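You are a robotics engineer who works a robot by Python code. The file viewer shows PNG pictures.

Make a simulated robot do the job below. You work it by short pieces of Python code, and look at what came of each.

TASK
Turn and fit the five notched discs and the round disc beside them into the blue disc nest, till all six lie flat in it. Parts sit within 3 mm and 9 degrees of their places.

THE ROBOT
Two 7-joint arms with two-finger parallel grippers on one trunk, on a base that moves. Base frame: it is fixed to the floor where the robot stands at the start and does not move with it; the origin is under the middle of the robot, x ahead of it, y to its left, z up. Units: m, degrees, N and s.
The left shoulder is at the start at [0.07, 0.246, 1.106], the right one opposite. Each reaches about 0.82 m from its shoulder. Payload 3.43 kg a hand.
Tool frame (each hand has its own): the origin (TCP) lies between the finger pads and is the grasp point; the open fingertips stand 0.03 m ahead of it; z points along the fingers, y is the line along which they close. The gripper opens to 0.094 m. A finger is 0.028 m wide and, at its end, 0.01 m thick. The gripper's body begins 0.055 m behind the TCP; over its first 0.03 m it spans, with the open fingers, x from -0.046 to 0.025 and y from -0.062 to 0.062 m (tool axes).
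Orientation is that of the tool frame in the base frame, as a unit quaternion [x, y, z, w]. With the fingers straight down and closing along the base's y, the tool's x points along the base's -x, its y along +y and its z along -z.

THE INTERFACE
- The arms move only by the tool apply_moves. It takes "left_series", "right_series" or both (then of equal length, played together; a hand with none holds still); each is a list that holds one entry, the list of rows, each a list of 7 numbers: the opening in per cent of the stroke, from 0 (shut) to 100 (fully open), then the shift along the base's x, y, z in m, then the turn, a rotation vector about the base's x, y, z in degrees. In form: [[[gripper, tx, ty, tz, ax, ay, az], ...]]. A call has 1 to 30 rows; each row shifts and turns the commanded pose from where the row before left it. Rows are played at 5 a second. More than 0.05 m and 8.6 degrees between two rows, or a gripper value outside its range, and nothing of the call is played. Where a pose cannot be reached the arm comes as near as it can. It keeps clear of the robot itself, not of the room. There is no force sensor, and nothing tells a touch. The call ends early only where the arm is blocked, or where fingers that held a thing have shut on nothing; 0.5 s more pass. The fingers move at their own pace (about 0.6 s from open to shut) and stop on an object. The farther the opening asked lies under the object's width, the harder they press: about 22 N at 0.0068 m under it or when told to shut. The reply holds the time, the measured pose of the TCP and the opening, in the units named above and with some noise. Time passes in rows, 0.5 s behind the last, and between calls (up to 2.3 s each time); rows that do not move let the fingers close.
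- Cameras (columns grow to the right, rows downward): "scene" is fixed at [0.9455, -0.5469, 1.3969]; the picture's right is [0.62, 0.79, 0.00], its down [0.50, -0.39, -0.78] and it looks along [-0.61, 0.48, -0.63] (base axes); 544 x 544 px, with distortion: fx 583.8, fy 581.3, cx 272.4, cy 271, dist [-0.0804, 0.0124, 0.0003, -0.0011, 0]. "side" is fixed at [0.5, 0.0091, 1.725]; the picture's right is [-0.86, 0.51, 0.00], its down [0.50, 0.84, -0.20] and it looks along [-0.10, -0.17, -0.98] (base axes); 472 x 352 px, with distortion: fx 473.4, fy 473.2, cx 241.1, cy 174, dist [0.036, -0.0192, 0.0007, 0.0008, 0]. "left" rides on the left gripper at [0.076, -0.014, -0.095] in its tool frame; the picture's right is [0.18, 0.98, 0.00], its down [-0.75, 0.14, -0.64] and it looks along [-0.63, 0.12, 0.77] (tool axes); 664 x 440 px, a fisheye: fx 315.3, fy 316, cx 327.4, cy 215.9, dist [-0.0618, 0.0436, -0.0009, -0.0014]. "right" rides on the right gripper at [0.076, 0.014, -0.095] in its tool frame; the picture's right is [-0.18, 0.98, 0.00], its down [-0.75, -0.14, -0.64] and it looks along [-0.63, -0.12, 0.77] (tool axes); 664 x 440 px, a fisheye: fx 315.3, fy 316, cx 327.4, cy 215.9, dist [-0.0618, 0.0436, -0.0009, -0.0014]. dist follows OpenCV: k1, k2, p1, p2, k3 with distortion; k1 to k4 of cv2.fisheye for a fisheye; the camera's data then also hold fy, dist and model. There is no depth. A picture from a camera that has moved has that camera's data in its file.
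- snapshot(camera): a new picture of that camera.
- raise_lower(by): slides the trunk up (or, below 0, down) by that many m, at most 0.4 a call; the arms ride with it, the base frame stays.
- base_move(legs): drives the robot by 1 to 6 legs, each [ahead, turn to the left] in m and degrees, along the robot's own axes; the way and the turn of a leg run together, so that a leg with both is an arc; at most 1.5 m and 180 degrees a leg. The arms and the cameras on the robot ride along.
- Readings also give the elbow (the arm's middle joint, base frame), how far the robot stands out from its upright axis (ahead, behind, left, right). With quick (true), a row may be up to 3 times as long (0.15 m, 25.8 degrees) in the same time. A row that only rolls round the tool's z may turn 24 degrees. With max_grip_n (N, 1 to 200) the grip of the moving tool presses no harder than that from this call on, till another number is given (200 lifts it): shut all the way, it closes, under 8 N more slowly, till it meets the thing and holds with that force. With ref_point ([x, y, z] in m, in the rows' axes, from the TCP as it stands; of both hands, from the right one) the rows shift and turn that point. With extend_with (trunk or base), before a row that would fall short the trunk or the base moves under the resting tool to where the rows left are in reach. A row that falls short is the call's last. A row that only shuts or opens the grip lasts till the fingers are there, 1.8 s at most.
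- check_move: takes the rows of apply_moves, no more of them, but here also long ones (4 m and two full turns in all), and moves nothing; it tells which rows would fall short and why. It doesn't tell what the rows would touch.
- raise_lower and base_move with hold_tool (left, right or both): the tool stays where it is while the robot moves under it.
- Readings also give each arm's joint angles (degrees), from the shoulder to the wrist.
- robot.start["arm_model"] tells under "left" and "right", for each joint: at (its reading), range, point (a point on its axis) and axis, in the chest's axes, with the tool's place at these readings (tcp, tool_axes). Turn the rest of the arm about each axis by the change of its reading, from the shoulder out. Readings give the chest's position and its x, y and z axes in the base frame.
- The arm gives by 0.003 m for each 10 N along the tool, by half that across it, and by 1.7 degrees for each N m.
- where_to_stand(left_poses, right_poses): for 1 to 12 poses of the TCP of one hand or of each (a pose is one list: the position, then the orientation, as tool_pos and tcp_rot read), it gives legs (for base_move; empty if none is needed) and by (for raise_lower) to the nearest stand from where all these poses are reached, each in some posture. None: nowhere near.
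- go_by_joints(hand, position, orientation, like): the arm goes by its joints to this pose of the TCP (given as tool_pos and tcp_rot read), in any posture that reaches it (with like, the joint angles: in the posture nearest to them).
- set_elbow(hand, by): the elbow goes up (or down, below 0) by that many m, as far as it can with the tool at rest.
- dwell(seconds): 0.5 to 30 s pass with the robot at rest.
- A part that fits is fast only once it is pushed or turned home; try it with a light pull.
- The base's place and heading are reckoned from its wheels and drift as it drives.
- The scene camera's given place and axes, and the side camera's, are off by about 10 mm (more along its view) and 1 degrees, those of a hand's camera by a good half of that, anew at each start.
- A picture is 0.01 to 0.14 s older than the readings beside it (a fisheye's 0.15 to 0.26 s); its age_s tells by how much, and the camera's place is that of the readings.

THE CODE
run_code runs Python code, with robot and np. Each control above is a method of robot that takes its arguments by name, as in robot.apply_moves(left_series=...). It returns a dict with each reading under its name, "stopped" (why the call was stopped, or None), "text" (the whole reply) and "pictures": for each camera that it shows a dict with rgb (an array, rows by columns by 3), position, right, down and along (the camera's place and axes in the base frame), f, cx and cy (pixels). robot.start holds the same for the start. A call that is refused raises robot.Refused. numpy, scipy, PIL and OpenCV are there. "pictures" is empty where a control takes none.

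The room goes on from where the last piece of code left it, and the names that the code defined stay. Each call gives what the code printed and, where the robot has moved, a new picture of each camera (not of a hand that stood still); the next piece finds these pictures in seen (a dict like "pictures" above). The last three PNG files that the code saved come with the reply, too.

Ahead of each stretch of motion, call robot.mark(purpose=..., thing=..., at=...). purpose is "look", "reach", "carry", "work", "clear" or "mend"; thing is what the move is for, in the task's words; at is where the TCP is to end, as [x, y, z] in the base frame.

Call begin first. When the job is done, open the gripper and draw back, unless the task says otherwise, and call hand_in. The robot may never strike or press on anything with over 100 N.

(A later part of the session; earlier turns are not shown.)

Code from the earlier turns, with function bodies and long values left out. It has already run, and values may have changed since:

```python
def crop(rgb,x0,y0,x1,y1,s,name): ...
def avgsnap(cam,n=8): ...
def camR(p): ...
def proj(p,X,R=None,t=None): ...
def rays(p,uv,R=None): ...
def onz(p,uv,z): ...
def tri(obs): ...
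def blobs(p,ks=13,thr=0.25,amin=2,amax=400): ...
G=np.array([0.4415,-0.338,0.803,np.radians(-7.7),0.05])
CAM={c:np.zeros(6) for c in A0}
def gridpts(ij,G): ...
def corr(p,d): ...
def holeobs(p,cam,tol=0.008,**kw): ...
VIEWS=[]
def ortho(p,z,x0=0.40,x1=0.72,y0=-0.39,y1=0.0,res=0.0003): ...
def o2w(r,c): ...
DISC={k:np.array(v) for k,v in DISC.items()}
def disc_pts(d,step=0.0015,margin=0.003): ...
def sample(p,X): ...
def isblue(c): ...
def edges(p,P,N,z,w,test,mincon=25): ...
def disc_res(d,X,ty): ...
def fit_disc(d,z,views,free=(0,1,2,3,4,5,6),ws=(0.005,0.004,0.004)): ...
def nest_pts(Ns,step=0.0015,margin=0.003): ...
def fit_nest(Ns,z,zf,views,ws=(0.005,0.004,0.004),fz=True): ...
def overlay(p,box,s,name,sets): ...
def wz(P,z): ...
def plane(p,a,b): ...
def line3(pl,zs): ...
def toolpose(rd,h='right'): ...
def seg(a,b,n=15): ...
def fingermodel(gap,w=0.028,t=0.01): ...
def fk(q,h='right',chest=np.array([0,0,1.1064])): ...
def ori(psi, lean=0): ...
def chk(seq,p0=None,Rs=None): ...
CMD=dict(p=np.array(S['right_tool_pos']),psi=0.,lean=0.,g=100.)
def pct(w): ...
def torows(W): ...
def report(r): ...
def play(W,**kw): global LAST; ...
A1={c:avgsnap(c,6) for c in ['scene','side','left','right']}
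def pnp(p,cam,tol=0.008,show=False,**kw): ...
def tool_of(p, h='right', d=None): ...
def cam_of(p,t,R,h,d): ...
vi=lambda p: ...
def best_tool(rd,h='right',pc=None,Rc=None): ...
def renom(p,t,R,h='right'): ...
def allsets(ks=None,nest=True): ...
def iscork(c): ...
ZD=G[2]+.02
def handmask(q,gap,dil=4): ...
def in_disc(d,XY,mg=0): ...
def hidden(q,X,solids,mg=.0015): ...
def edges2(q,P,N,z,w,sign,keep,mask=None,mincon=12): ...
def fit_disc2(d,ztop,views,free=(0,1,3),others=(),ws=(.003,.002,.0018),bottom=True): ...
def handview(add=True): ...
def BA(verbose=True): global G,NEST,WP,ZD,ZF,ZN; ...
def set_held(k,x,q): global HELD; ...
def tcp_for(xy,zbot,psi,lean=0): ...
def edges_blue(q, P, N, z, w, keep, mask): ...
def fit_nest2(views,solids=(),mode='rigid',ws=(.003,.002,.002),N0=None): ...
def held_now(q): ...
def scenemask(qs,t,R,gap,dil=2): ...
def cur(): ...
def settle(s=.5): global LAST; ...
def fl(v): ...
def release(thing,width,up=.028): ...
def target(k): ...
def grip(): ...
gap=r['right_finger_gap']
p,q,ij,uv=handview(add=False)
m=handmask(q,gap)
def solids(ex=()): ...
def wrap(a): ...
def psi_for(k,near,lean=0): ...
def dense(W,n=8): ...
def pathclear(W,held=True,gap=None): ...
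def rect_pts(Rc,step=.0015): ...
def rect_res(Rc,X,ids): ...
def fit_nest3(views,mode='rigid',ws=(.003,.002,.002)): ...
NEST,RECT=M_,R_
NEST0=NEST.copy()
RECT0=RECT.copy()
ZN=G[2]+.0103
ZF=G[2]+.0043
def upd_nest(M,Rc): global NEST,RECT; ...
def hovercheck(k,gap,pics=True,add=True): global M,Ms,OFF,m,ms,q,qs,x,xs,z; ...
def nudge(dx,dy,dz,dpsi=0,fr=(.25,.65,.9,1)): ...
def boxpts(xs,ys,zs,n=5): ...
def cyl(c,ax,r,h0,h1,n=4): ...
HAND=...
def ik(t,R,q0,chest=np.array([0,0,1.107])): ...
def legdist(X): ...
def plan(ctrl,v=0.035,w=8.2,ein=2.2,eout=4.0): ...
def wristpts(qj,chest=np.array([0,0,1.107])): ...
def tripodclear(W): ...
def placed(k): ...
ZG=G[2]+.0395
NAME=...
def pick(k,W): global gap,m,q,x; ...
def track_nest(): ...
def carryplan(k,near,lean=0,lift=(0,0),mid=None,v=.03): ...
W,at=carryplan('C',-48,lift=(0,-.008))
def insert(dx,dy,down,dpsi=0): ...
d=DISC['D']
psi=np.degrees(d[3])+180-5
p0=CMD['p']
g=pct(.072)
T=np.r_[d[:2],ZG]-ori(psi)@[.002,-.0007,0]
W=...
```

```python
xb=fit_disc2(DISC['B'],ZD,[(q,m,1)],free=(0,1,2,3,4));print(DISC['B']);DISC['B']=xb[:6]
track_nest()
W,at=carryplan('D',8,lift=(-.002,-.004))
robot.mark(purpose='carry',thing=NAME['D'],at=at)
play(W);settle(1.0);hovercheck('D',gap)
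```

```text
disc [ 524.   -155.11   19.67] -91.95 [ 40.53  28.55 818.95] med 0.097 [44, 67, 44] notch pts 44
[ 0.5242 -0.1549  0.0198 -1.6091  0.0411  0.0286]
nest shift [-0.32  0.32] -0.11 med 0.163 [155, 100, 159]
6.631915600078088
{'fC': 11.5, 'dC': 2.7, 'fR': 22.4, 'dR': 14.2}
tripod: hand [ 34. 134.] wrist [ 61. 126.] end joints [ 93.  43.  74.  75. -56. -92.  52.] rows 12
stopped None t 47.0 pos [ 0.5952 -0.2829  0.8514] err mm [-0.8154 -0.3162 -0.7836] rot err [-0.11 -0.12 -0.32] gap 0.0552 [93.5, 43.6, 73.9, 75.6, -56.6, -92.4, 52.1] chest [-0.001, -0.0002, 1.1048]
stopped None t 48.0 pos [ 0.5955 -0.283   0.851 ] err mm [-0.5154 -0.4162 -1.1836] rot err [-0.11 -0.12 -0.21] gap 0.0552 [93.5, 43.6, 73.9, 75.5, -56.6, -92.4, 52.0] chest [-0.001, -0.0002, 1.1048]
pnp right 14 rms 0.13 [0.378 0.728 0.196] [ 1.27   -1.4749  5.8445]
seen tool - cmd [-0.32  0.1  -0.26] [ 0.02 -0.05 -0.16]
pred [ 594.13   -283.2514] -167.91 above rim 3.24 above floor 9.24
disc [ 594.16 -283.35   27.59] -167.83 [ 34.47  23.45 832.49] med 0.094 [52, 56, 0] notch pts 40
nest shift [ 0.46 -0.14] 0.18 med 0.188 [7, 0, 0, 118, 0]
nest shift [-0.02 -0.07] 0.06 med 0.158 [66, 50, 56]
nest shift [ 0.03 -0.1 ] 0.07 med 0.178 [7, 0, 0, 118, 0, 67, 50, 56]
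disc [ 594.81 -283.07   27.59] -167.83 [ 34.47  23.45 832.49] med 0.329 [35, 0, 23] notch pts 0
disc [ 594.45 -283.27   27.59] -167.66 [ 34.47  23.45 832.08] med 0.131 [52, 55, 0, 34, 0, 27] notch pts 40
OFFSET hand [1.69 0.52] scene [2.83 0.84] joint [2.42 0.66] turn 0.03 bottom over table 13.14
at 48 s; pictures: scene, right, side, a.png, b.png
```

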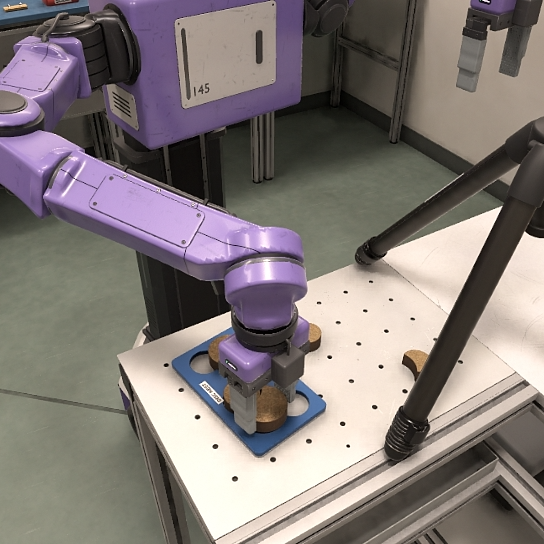

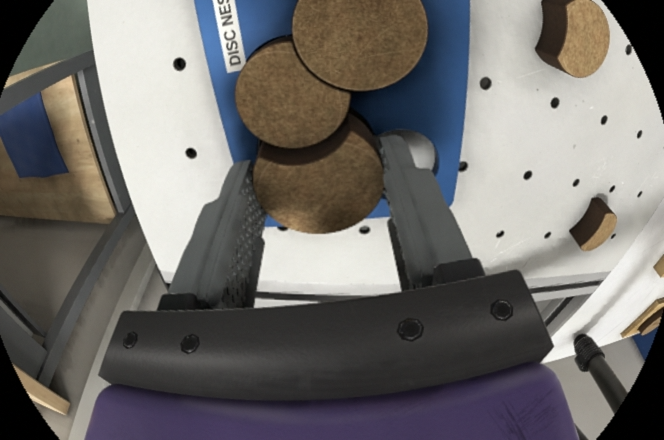

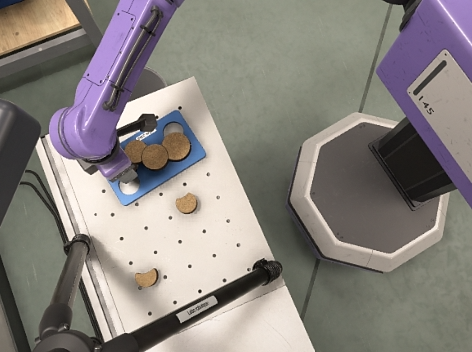

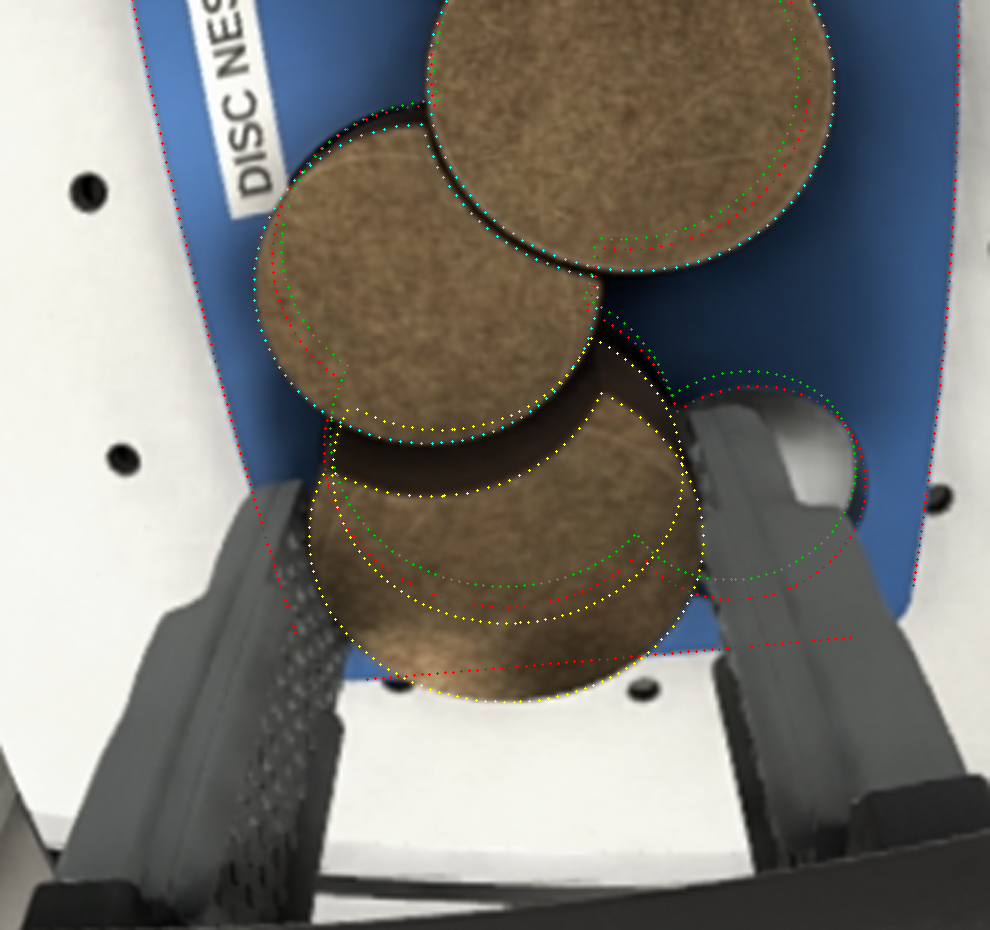

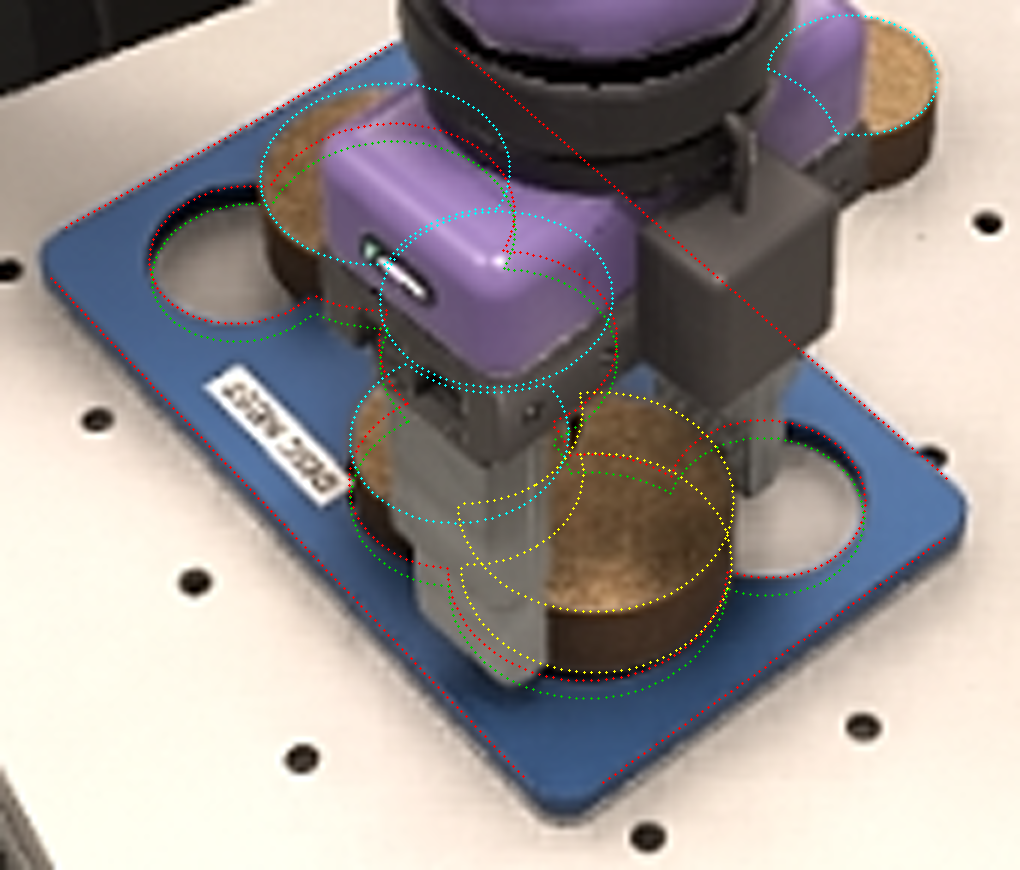

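```python
insert(-2.2,-.62,8.9);hovercheck('D',gap,add=False)
```

```text
stopped None t 49.7 pos [ 0.5941 -0.2846  0.8422] err mm [ 0.2846 -1.3962 -1.0836] rot err [-0.11 -0.12 -0.21] gap 0.0552 [92.9, 43.7, 73.4, 75.7, -57.3, -91.1, 51.6] chest [-0.0008, -0.0002, 1.1048]
stopped None t 50.2 pos [ 0.5938 -0.2846  0.842 ] err mm [-0.0154 -1.3962 -1.2836] rot err [-0.11 -0.12 -0.21] gap 0.0552 [92.9, 43.7, 73.4, 75.8, -57.4, -91.0, 51.6] chest [-0.0009, -0.0002, 1.1048]
pnp right 13 rms 0.08 [0.4063 0.6986 0.183 ] [ 1.3987 -1.1548  5.4989]
seen tool - cmd [-0.16  0.23  0.23] [ 0.   -0.03 -0.15]
pred [ 592.0822 -283.7487] -167.9 above rim -5.17 above floor 0.83
disc [ 592.18 -283.8    27.59] -167.9 [ 34.47  23.45 824.07] med 0.111 [11, 46, 0] notch pts 0
nest shift [ 0.39 -0.02] 0.12 med 0.183 [2, 0, 3, 132, 0]
nest shift [-0.07  0.02] 0.01 med 0.156 [68, 51, 49]
nest shift [0.07 0.02] 0.02 med 0.182 [2, 0, 3, 131, 0, 67, 51, 49]
disc [ 592.59 -284.58   27.59] -167.9 [ 34.47  23.45 824.07] med 0.316 [42, 0, 21] notch pts 0
disc [ 592.44 -283.84   27.59] -167.91 [ 34.47  23.45 823.81] med 0.232 [12, 45, 0, 41, 0, 30] notch pts 0
OFFSET hand [-0.26  0.05] scene [ 0.63 -0.67] joint [0.33 0.05] turn -0.24 bottom over table 4.87
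at 50 s; pictures: scene, right, side, a.png, b.png
```

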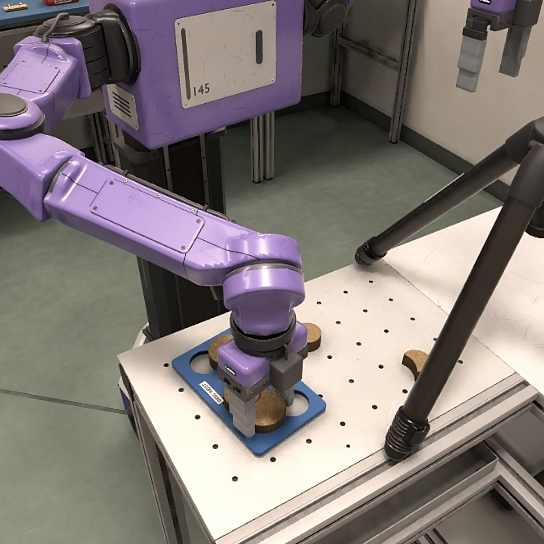

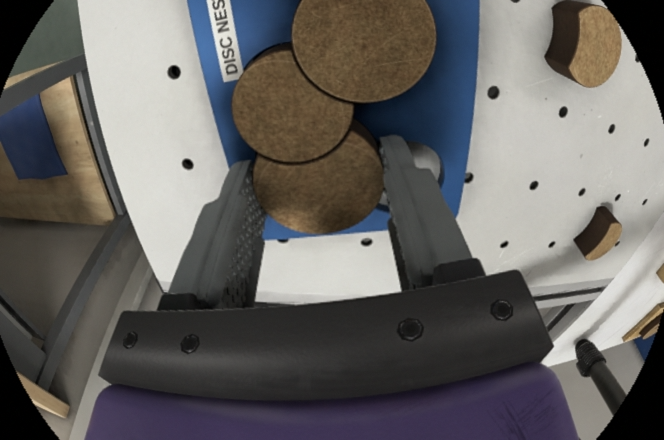

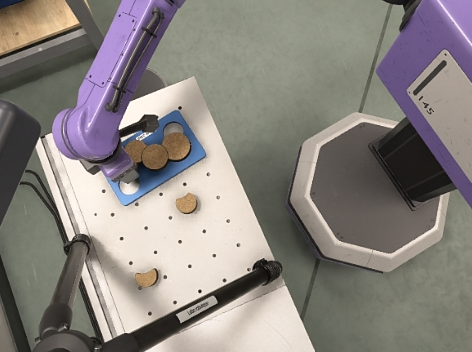

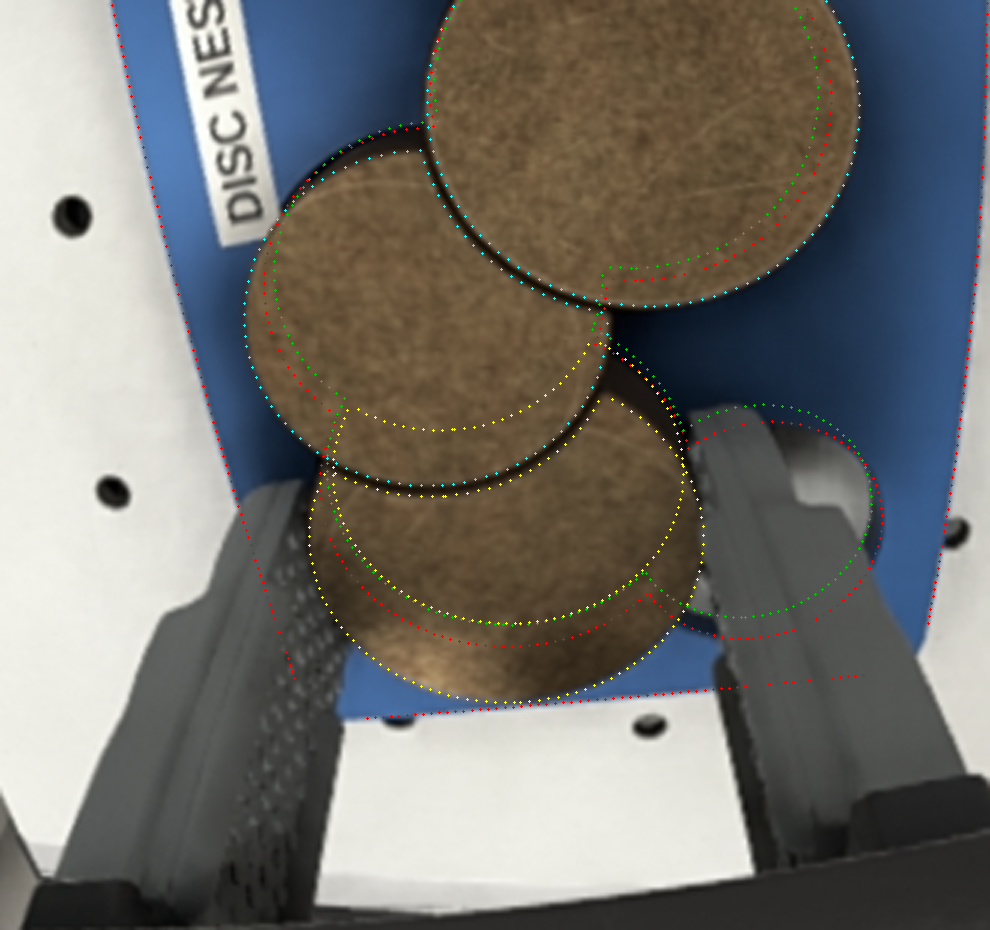

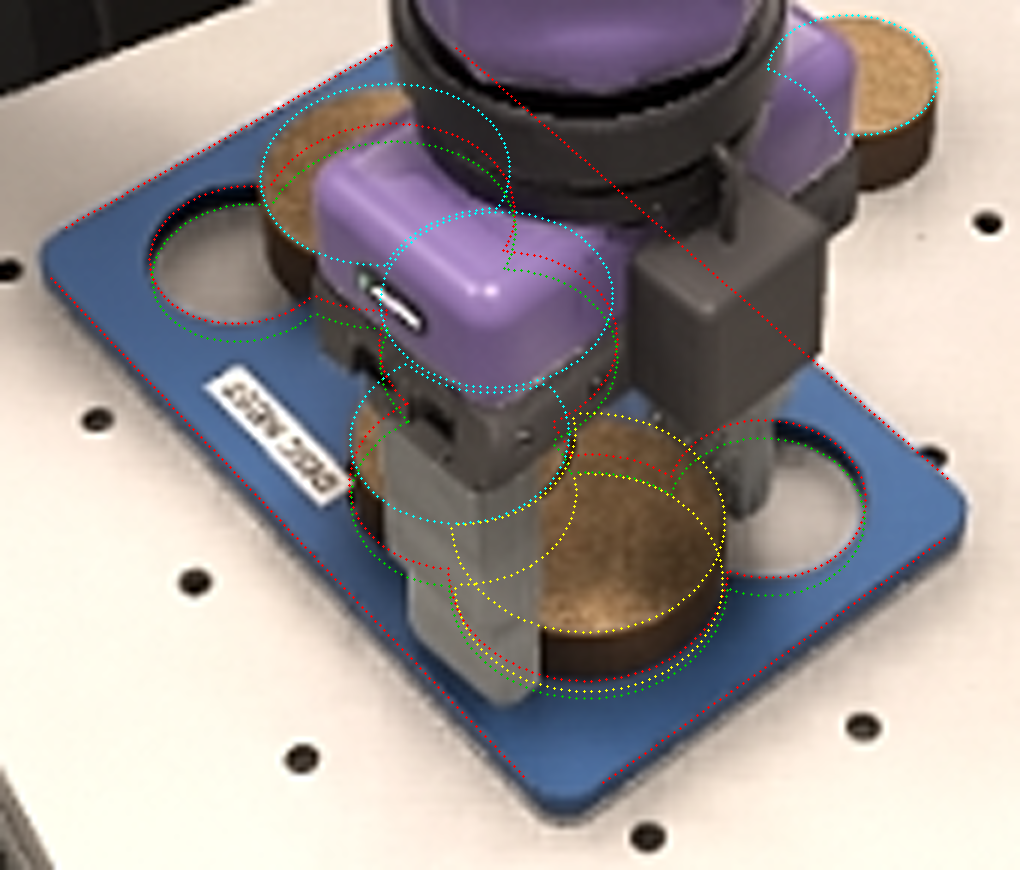

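```python
placed('D');release(NAME['D'],.066)
d=DISC['B'];psi=np.degrees(d[3])+180;p0=CMD['p'];g=pct(.056)
T=np.r_[d[:2],ZG]-ori(psi)@[.003,-.0007,0]
W=plan([[p0[0]-.005,p0[1]+.015,.888,CMD['psi']+14,0,g],[T[0]+.003,T[1]-.005,.886,psi,0,g],[T[0],T[1],.862,psi,0,g],[*T,psi,0,g]],v=.03)
pathclear(W,False);tripodclear(W)
pick('B',W)
```

```text
stopped None t 51.6 pos [ 0.594  -0.283   0.8692] err mm [ 0.1846  0.2038 -2.0836] rot err [-0.11 -0.12 -0.21] gap 0.0664 [96.3, 44.4, 72.9, 77.0, -54.5, -94.0, 53.0] chest [-0.0011, -0.0, 1.1048]
{'fB': 7.7, 'fC': 22.9, 'fR': 27.2, 'fD': 18.7}
tripod: hand [117. 118.] wrist [146. 126.] end joints [ 87.  39.  81.  94. -64. -95.  -4.] rows 15
stopped None t 55.1 pos [ 0.5235 -0.1515  0.8371] err mm [ 0.0939  0.5857 -1.3453] rot err [-0.17 -0.32 -0.15] gap 0.0563 [86.8, 39.3, 81.6, 94.4, -64.7, -95.5, -3.4] chest [-0.001, -0.0002, 1.105]
stopped None t 56.2 pos [ 0.524  -0.1516  0.8368] err mm [ 0.5939  0.4857 -1.6453] rot err [-0.09 -0.24 -0.15] gap 0.0391 [86.8, 39.2, 81.6, 94.2, -64.7, -95.4, -3.6] chest [-0.0011, -0.0001, 1.1051]
pnp right 12 rms 0.14 [0.3238 0.6551 0.1294] [ 0.7521 -2.6242  5.0251]
seen tool - cmd [ 0.01 -1.27 -0.56] [-0.01 -0.18 -0.12]
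disc [ 524.02 -154.99   19.65] -91.45 [ 40.63  28.55 818.95] med 0.064 [29, 40, 32] notch pts 44
held [ 1.6129 -0.6049 18.9437] -0.6261159560412163 tool-cmd [ 0.0125 -1.2714 -0.5584]
at 56 s; pictures: scene, right, side, a.png
```

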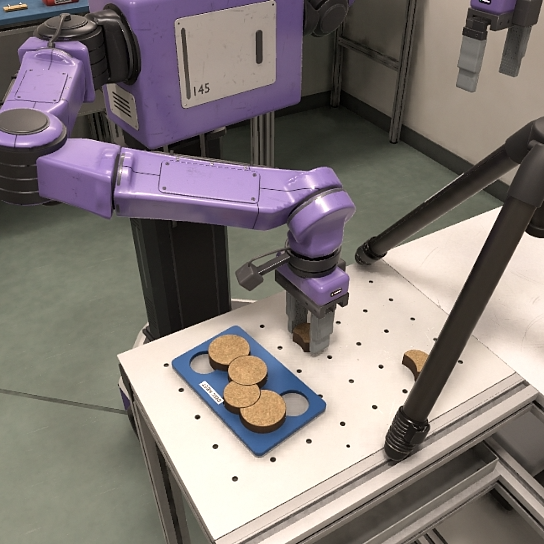

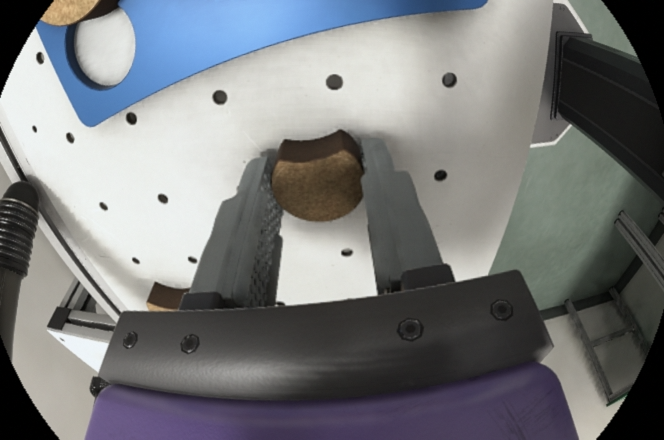

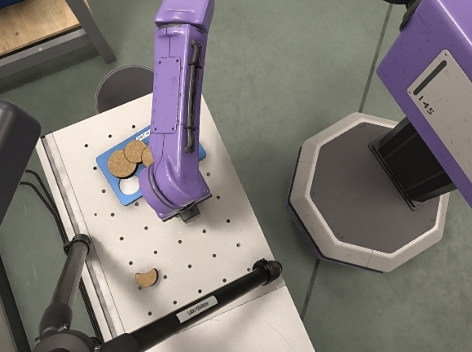

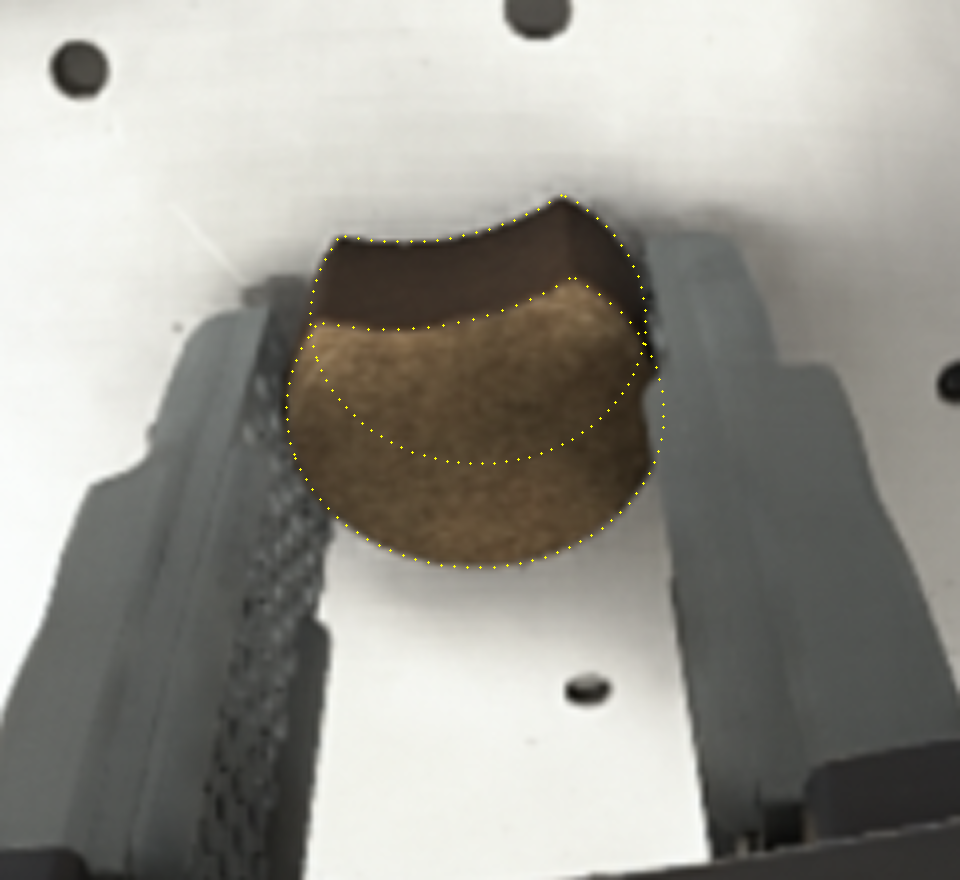

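```python
def reBA():
    global RECT
    Go=G.copy();BA(False);da=G[3]-Go[3];M=np.array([[np.cos(da),-np.sin(da)],[np.sin(da),np.cos(da)]])
    RECT[:2]=M@(RECT[:2]-Go[:2])+G[:2];RECT[2]+=da
reBA()
# tie the outline to the lobes again, as first measured
da=np.arctan2(*(NEST[4,:2]-NEST[0,:2])[::-1])-np.arctan2(*(NEST0[4,:2]-NEST0[0,:2])[::-1]);M=np.array([[np.cos(da),-np.sin(da)],[np.sin(da),np.cos(da)]])
RECT=RECT0.copy();RECT[:2]=M@(RECT0[:2]-NEST0[0,:2])+NEST[0,:2];RECT[2]+=da
q=VIEWS[-1]['q'];x=fit_disc2(DISC['B'],ZD,[(q,m,1)],free=(0,1,2,3,4));set_held('B',x,q)
track_nest()
W,at=carryplan('B',77,lift=(.004,-.003))
robot.mark(purpose='carry',thing=NAME['B'],at=at)
play(W);settle(1.0);hovercheck('B',gap)
```

```text
G [ 440.2322 -333.4774  799.1799 -128.5122   50.002 ] -7.363205072659536 right [0.3346 0.6872 0.1552] [ 1.1579 -1.816   5.5304]
disc [ 523.87 -154.67   19.67] -91.46 [ 40.61  28.55 819.18] med 0.078 [28, 40, 32] notch pts 42
held [ 1.91   -0.4577 18.6529] -0.6180542271344035 tool-cmd [ 0.014  -0.6456 -0.6149]
nest shift [-0.06 -0.06] -0.04 med 0.126 [79, 71, 164]
76.4895835103822
{'fC': 23.9, 'dC': 24.8, 'fR': 16.2, 'dR': 28.2, 'fD': 8.9, 'dD': 3.5}
tripod: hand [ 74. 119.] wrist [121. 128.] end joints [ 87.  39.  84.  74. -60. -98. -12.] rows 9
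stopped None t 58.5 pos [ 0.601  -0.24    0.8497] err mm [-0.4552 -0.604  -1.9329] rot err [ 0.05 -0.25 -0.05] gap 0.0391 [87.5, 39.0, 83.2, 74.2, -60.1, -97.4, -11.5] chest [0.001, 0.0012, 1.1033]
stopped None t 59.5 pos [ 0.601  -0.2398  0.8499] err mm [-0.4552 -0.404  -1.7329] rot err [ 0.05 -0.25 -0.05] gap 0.0391 [87.5, 39.0, 83.2, 74.2, -60.1, -97.4, -11.5] chest [0.001, 0.0012, 1.1033]
pnp right 7 rms 0.06 [0.2987 0.6449 0.1726] [ 2.0945 -2.6262  5.3783]
seen tool - cmd [-0.93  0.18 -1.11] [ 0.04 -0.2  -0.06]
pred [ 600.5825 -241.1623] -102.96 above rim 2.39 above floor 8.39
disc [ 600.6  -241.27   19.67] -103.39 [ 40.61  28.55 831.87] med 0.091 [28, 34, 0] notch pts 22
nest shift [0.13 0.06] -0.08 med 0.123 [0, 0, 0, 144, 0]
nest shift [-0.04  0.18] 0.17 med 0.126 [37, 31, 81]
nest shift [0.1  0.04] -0.04 med 0.113 [0, 0, 0, 143, 0, 37, 31, 81]
disc [ 601.18 -241.36   19.67] -103.39 [ 40.61  28.55 831.87] med 0.097 [17, 0, 6] notch pts 23
disc [ 600.63 -241.15   19.67] -103.23 [ 40.61  28.55 831.69] med 0.1 [28, 34, 0, 16, 0, 6] notch pts 44
OFFSET hand [-0.46  2.56] scene [0.42 2.08] joint [-0.39  2.65] turn -0.3 bottom over table 12.51
at 59 s; pictures: scene, right, side, a.png, b.png
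```

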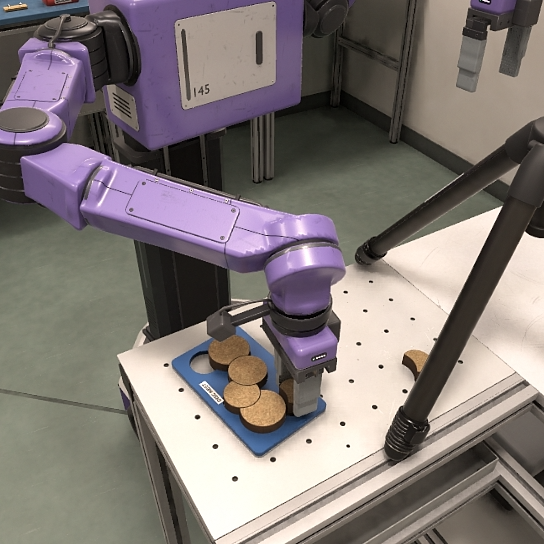

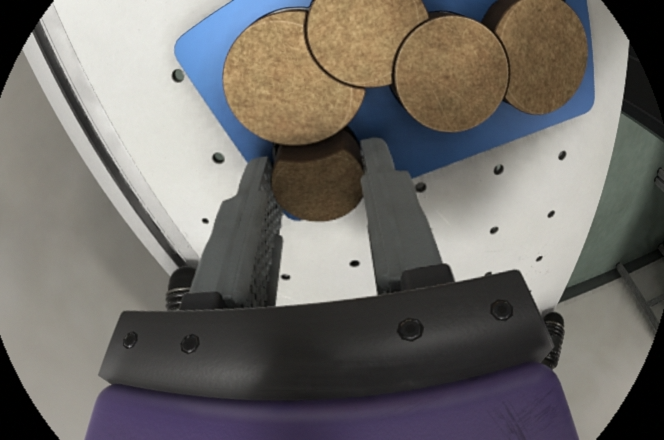

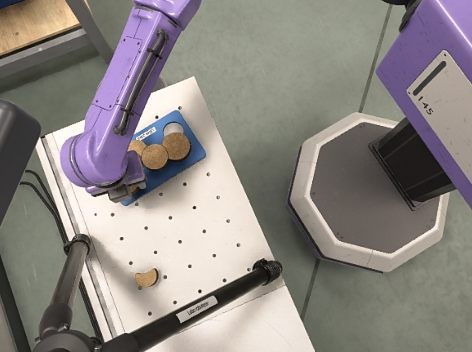

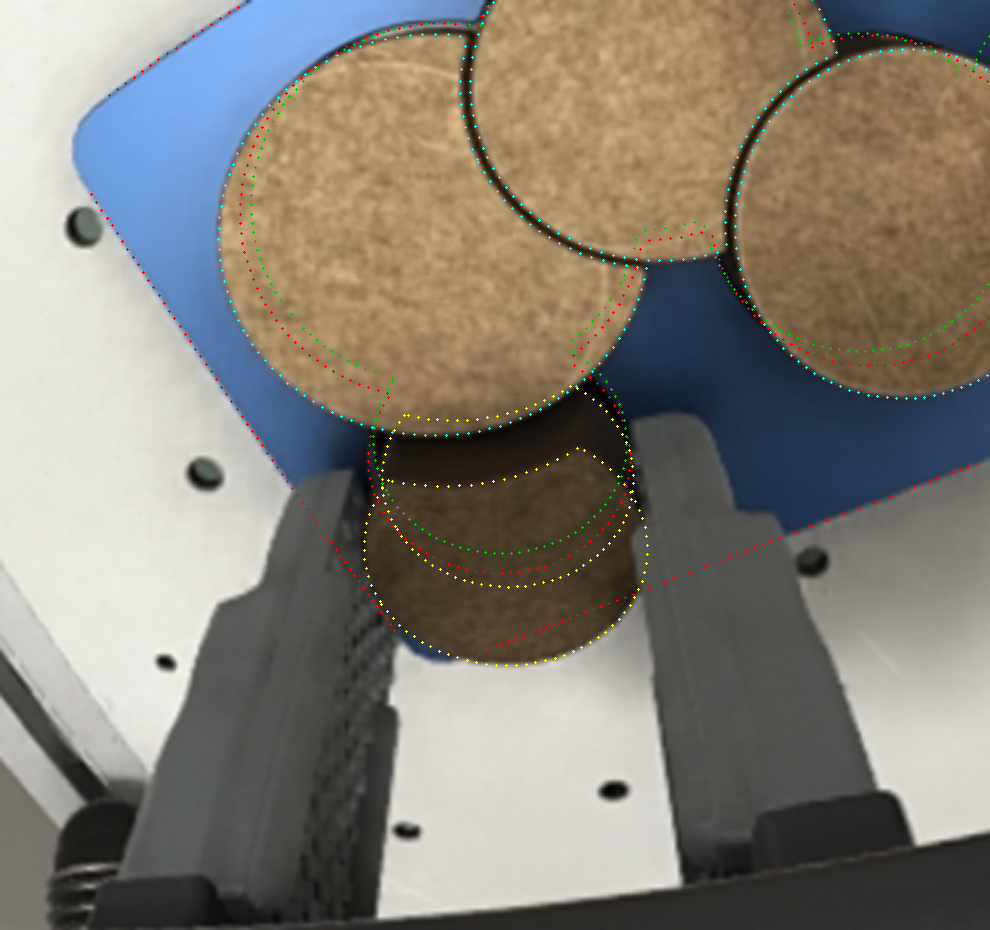

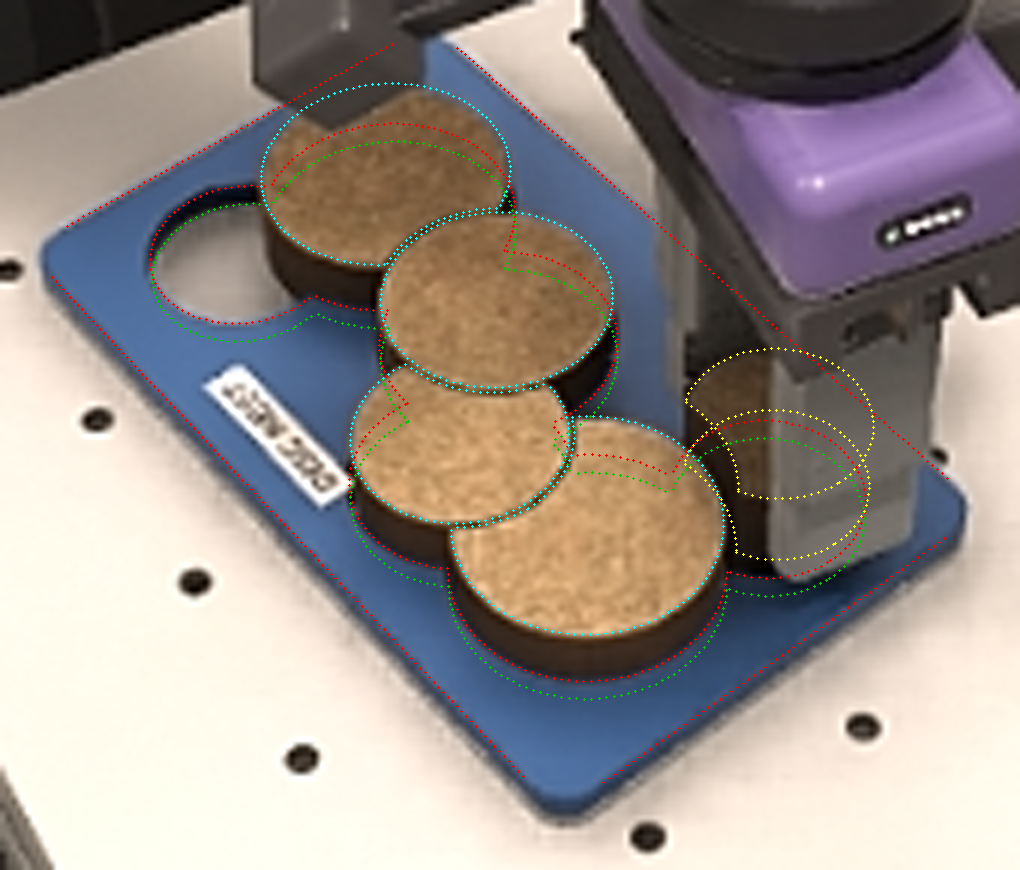

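```python
def insert(dx,dy,down,dpsi=0):
    w=cur();d=np.array([dx/1000,dy/1000,0,dpsi,0,0]);d[:3]+=(ori(w[3],w[4])-ori(w[3]+dpsi,w[4]))@HELD['c']
    play(np.array([w+d*f+[0,0,-down/1000*g,0,0,0] for f,g in[(.3,.01),(.75,.04),(1,.1),(1,.22),(1,.4),(1,.64),(1,.87),(1,1)]]));settle()
insert(.3,-2.55,8.1,.3);hovercheck('B',gap,add=False)
```

```text
stopped None t 61.4 pos [ 0.602  -0.2418  0.8427] err mm [ 0.2551  0.146  -0.8329] rot err [ 0.05 -0.25 -0.35] gap 0.0391 [86.9, 39.0, 82.8, 73.6, -60.7, -96.3, -12.5] chest [0.0009, 0.0012, 1.1033]
stopped None t 61.9 pos [ 0.602  -0.2418  0.8425] err mm [ 0.2551  0.146  -1.0329] rot err [ 0.05 -0.25 -0.35] gap 0.0391 [86.8, 39.0, 82.8, 73.6, -60.7, -96.3, -12.5] chest [0.0009, 0.0013, 1.1033]
pnp right 8 rms 0.12 [0.2889 0.6225 0.2405] [ 1.5165 -2.5272  5.3435]
seen tool - cmd [-0.29 -0.09 -1.07] [ 0.05 -0.14 -0.32]
pred [ 601.4968 -243.9865] -102.91 above rim -5.67 above floor 0.33
disc [ 601.53 -244.04   19.67] -102.91 [ 40.61  28.55 823.81] med 0.093 [6, 24, 0] notch pts 0
nest shift [0.14 0.01] -0.02 med 0.113 [0, 0, 0, 147, 0]
nest shift [-0.08  0.02] 0.08 med 0.162 [34, 31, 55]
nest shift [ 0.05 -0.  ] -0.01 med 0.123 [0, 0, 0, 147, 0, 34, 31, 56]
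disc [ 601.52 -244.07   19.67] -105.97 [ 40.61  28.55 823.85] med 0.104 [5, 26, 0, 1, 0, 0] notch pts 0
OFFSET hand [ 0.36 -0.24] scene [nan nan] joint [ 0.45 -0.26] turn -3.02 bottom over table 4.67
at 62 s; pictures: scene, right, side, a.png, b.png
```

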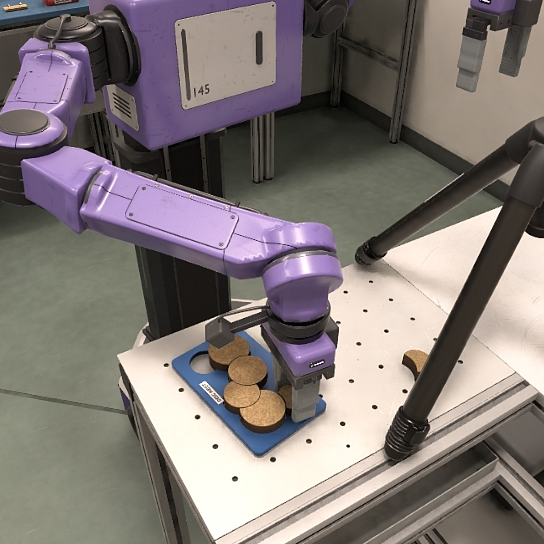

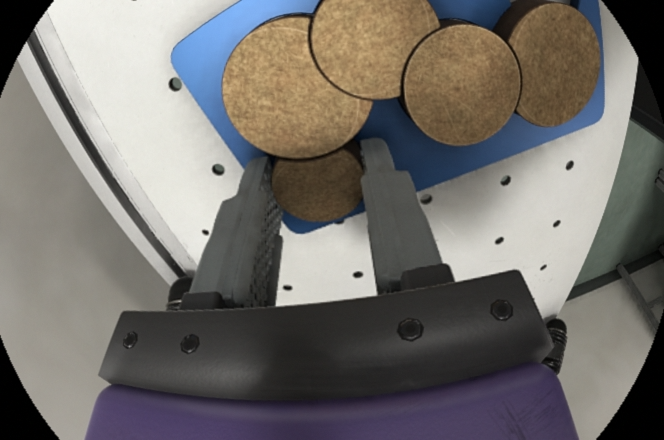

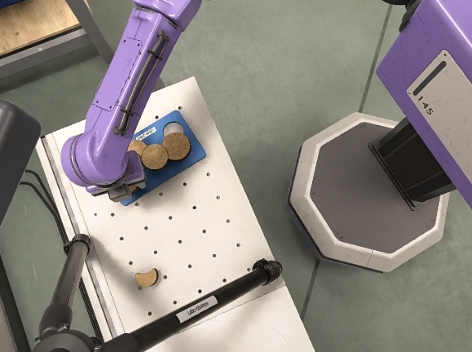

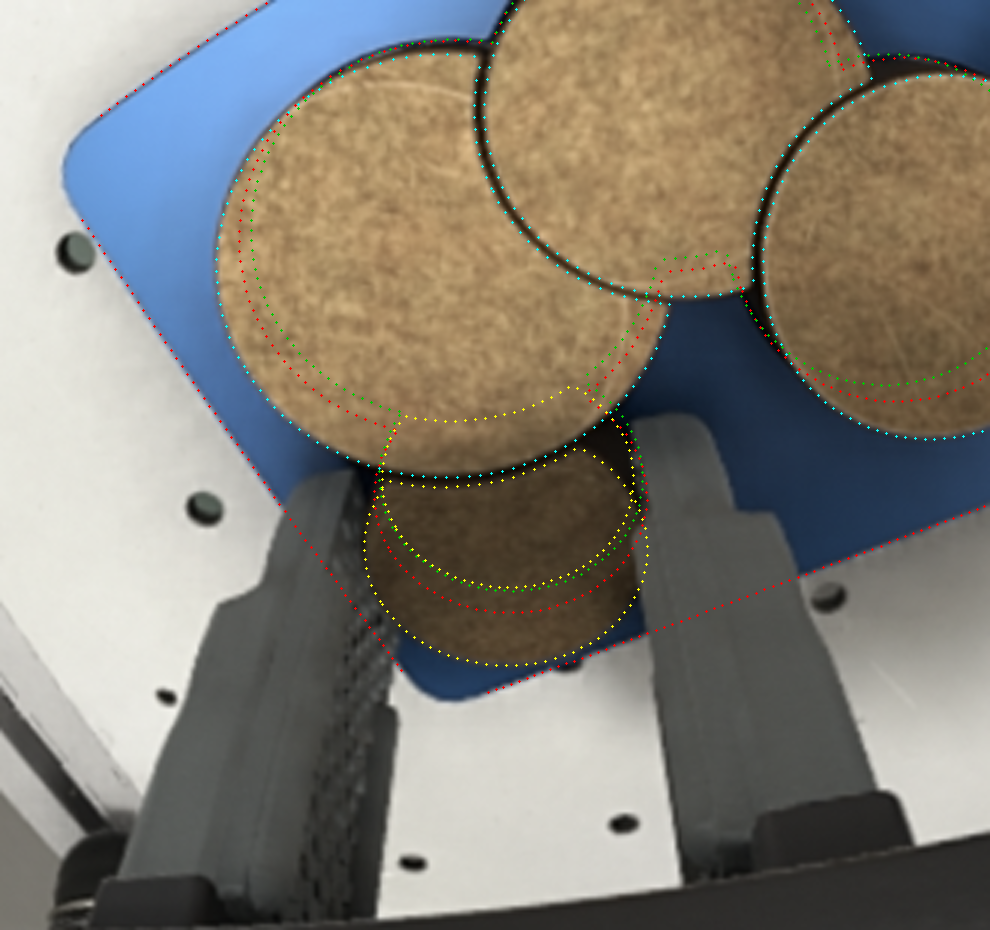

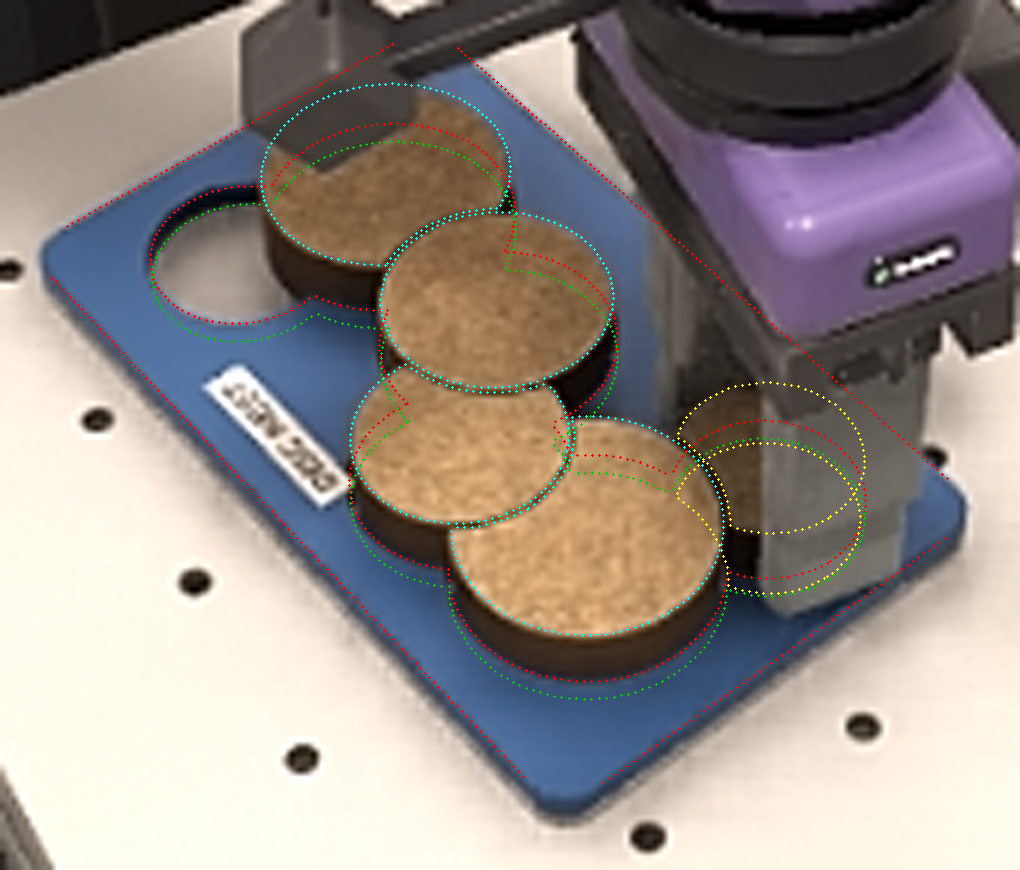

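```python
placed('B')
qd=corr(avgsnap('side',6),CAM['side'])
xe=fit_disc2(DISC['E'],ZD,[(VIEWS[vi(A1['right'])]['q'],None,1),(qd,None,.5),(VIEWS[2]['q'],None,.5)],free=(0,1,2,3,4));DISC['E']=xe[:6]
d=DISC['E'];LE=12;psi=np.degrees(d[3])+180-2;g=pct(.054)
Rr=ori(psi,LE);T=np.r_[d[:2],G[2]+.0102]-Rr@[.0075,-.0005,.03]
print('lowest finger',((fingermodel(.04)@Rr.T+T)[:,2].min()-G[2])*1000,T,psi)
sv=dict(CMD);svH=HELD
CMD['p']=CMD['p']+[0,0,.028];p0=CMD['p']
def Wreach(): return plan([[p0[0]+.002,p0[1]+.025,.887,CMD['psi'],2,g],[T[0]-.014,T[1]-.04,.88,psi,LE,g],[T[0]-.002,T[1]-.007,.855,psi,LE,g],[*T,psi,LE,g]],v=.026,eout=4.5)
W=Wreach();pathclear(W,False);tripodclear(W)
CMD.update(p=T.copy(),psi=psi,lean=LE,g=0.)
HELD=dict(k='E',c=(np.r_[d[:2],ZD]-T)@Rr,n=np.array([np.cos(d[3]),np.sin(d[3]),0])@Rr,d=d.copy())
W2,at=carryplan('E',250,LE,lift=(-.015,-.015),mid=[[.555,-.14,.895,115,LE,0]])
print(W2)
CMD.update(sv);HELD=svH
for e in (W2[-1,3],W2[-1,3]-360):
    print(chk([(T,psi,LE),([.555,-.14,.895],psi+(e-psi)*.3,LE),([.5,-.25,.895],psi+(e-psi)*.7,LE),(at,e,LE)],CMD['p'],ori(CMD['psi']))['text'])
```

```text
disc [654.17 -73.57  19.47] -105.74 [ 33.77  28.47 819.18] med 0.132 [50, 37, 50, 28, 50, 28, 37, 36, 38] notch pts 88
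lowest finger 8.84857400968453 [ 0.654  -0.0724  0.8403] 72.26434237614787
{'fB': 18.1, 'fD': 18.1, 'fE': 7.1}
tripod: hand [17. 76.] wrist [22. 69.] end joints [ 83.  13.  87.  48. -59. -86. -13.] rows 11
250.54230782841705
{'fA': 6.9, 'dA': 3.1, 'fC': 29.4, 'fR': 19.1, 'dR': 21.8}
tripod: hand [23. 75.] wrist [26. 70.] end joints [  63.   58.  112.  106.  -63. -129. -160.] rows 27
[[  0.6511  -0.0751   0.8488  72.4335  12.       0.    ]
 [  0.6414  -0.0833   0.8677  74.5157  12.       0.    ]
 [  0.623   -0.0967   0.8852  81.3218  12.       0.    ]
 [  0.6055  -0.1083   0.8916  89.4008  12.       0.    ]
 [  0.5901  -0.1184   0.893   97.4799  12.       0.    ]
 [  0.5782  -0.1283   0.8936 105.559   12.       0.    ]
 [  0.5685  -0.1382   0.8939 113.638   12.       0.    ]
 [  0.56    -0.148    0.8942 121.7171  12.       0.    ]
 [  0.5524  -0.1578   0.8944 129.7961  12.       0.    ]
 [  0.5455  -0.1676   0.8945 137.8752  12.       0.    ]
 [  0.539   -0.1774   0.8946 145.9542  12.       0.    ]
 [  0.533   -0.1872   0.8946 154.0333  12.       0.    ]
 [  0.5274  -0.197    0.8946 162.1124  12.       0.    ]
 [  0.522   -0.2068   0.8946 170.1914  12.       0.    ]
 [  0.5169  -0.2166   0.8946 178.2705  12.       0.    ]
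 [  0.512   -0.2264   0.8945 186.3495  12.       0.    ]
 [  0.5072  -0.2362   0.8944 194.4286  12.       0.    ]
 [  0.5023  -0.2459   0.8941 202.5076  12.       0.    ]
 [  0.4975  -0.2556   0.8937 210.5867  12.       0.    ]
 [  0.4926  -0.2653   0.893  218.6658  12.       0.    ]
 [  0.4878  -0.2749   0.8921 226.7448  12.       0.    ]
 [  0.483   -0.2845   0.8907 234.8239  12.       0.    ]
 [  0.4783  -0.2938   0.8884 242.9029  12.       0.    ]
 [  0.4744  -0.3013   0.8837 249.7701  12.       0.    ]
 [  0.475   -0.2991   0.8671 250.5423  12.       0.    ]
 [  0.4756  -0.2971   0.857  250.5423  12.       0.    ]
 [  0.4758  -0.2965   0.8541 250.5423  12.       0.    ]]
every row is in reach
every row is in reach
at 62 s; pictures: scene, side
```

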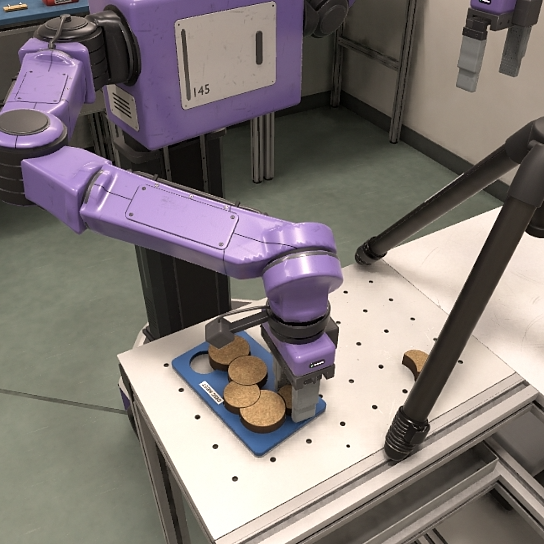

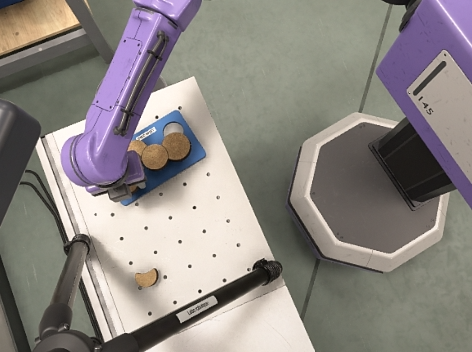

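```python
release(NAME['B'],.049);p0=CMD['p']
W=plan([[p0[0],p0[1]+.025,.887,CMD['psi'],2,g],[T[0]-.021,T[1]-.038,.88,psi,LE,g],[T[0]-.002,T[1]-.006,.856,psi,LE,g],[*T,psi,LE,g]],v=.024,eout=4.5)
pathclear(W,False);tripodclear(W)
pick('E',W)
```

```text
stopped None t 63.5 pos [ 0.6029 -0.2421  0.8718] err mm [ 1.1551 -0.154   0.2671] rot err [-0.02 -0.16  0.14] gap 0.0489 [88.5, 39.7, 84.6, 74.5, -58.5, -100.3, -11.1] chest [0.0001, -0.0007, 1.1088]
{'fB': 18.6, 'fC': 27.9, 'fR': 21.3, 'fD': 20.8, 'fE': 6.6}
tripod: hand [21. 76.] wrist [22. 69.] end joints [ 83.  13.  88.  48. -60. -87. -12.] rows 12
stopped None t 66.4 pos [ 0.6537 -0.0735  0.8384] err mm [-0.329  -1.1285 -1.8837] rot err [-0.06  0.16 -0.01] gap 0.0528 [82.8, 12.7, 87.6, 48.4, -59.9, -86.6, -12.6] chest [0.0001, -0.0006, 1.1088]
stopped None t 67.5 pos [ 0.6544 -0.071   0.8393] err mm [ 0.371   1.3715 -0.9837] rot err [-0.06  0.16 -0.01] gap 0.0394 [82.9, 12.6, 87.6, 48.2, -59.8, -86.7, -12.6] chest [0.0001, -0.0006, 1.1088]
pnp right 9 rms 0.11 [0.2586 0.7733 0.2611] [ 1.4327 -2.3644  4.5798]
seen tool - cmd [-0.77 -0.6   0.3 ] [ 0.12  0.17 -0.02]
disc [653.39 -73.52  19.61] -106.3 [ 33.38  28.47 819.18] med 0.068 [14, 40, 38] notch pts 45
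held [ 4.9439 -0.3628 20.8288] -1.4973230731316445 tool-cmd [-0.7716 -0.6022  0.2994]
at 68 s; pictures: scene, right, side, a.png
```

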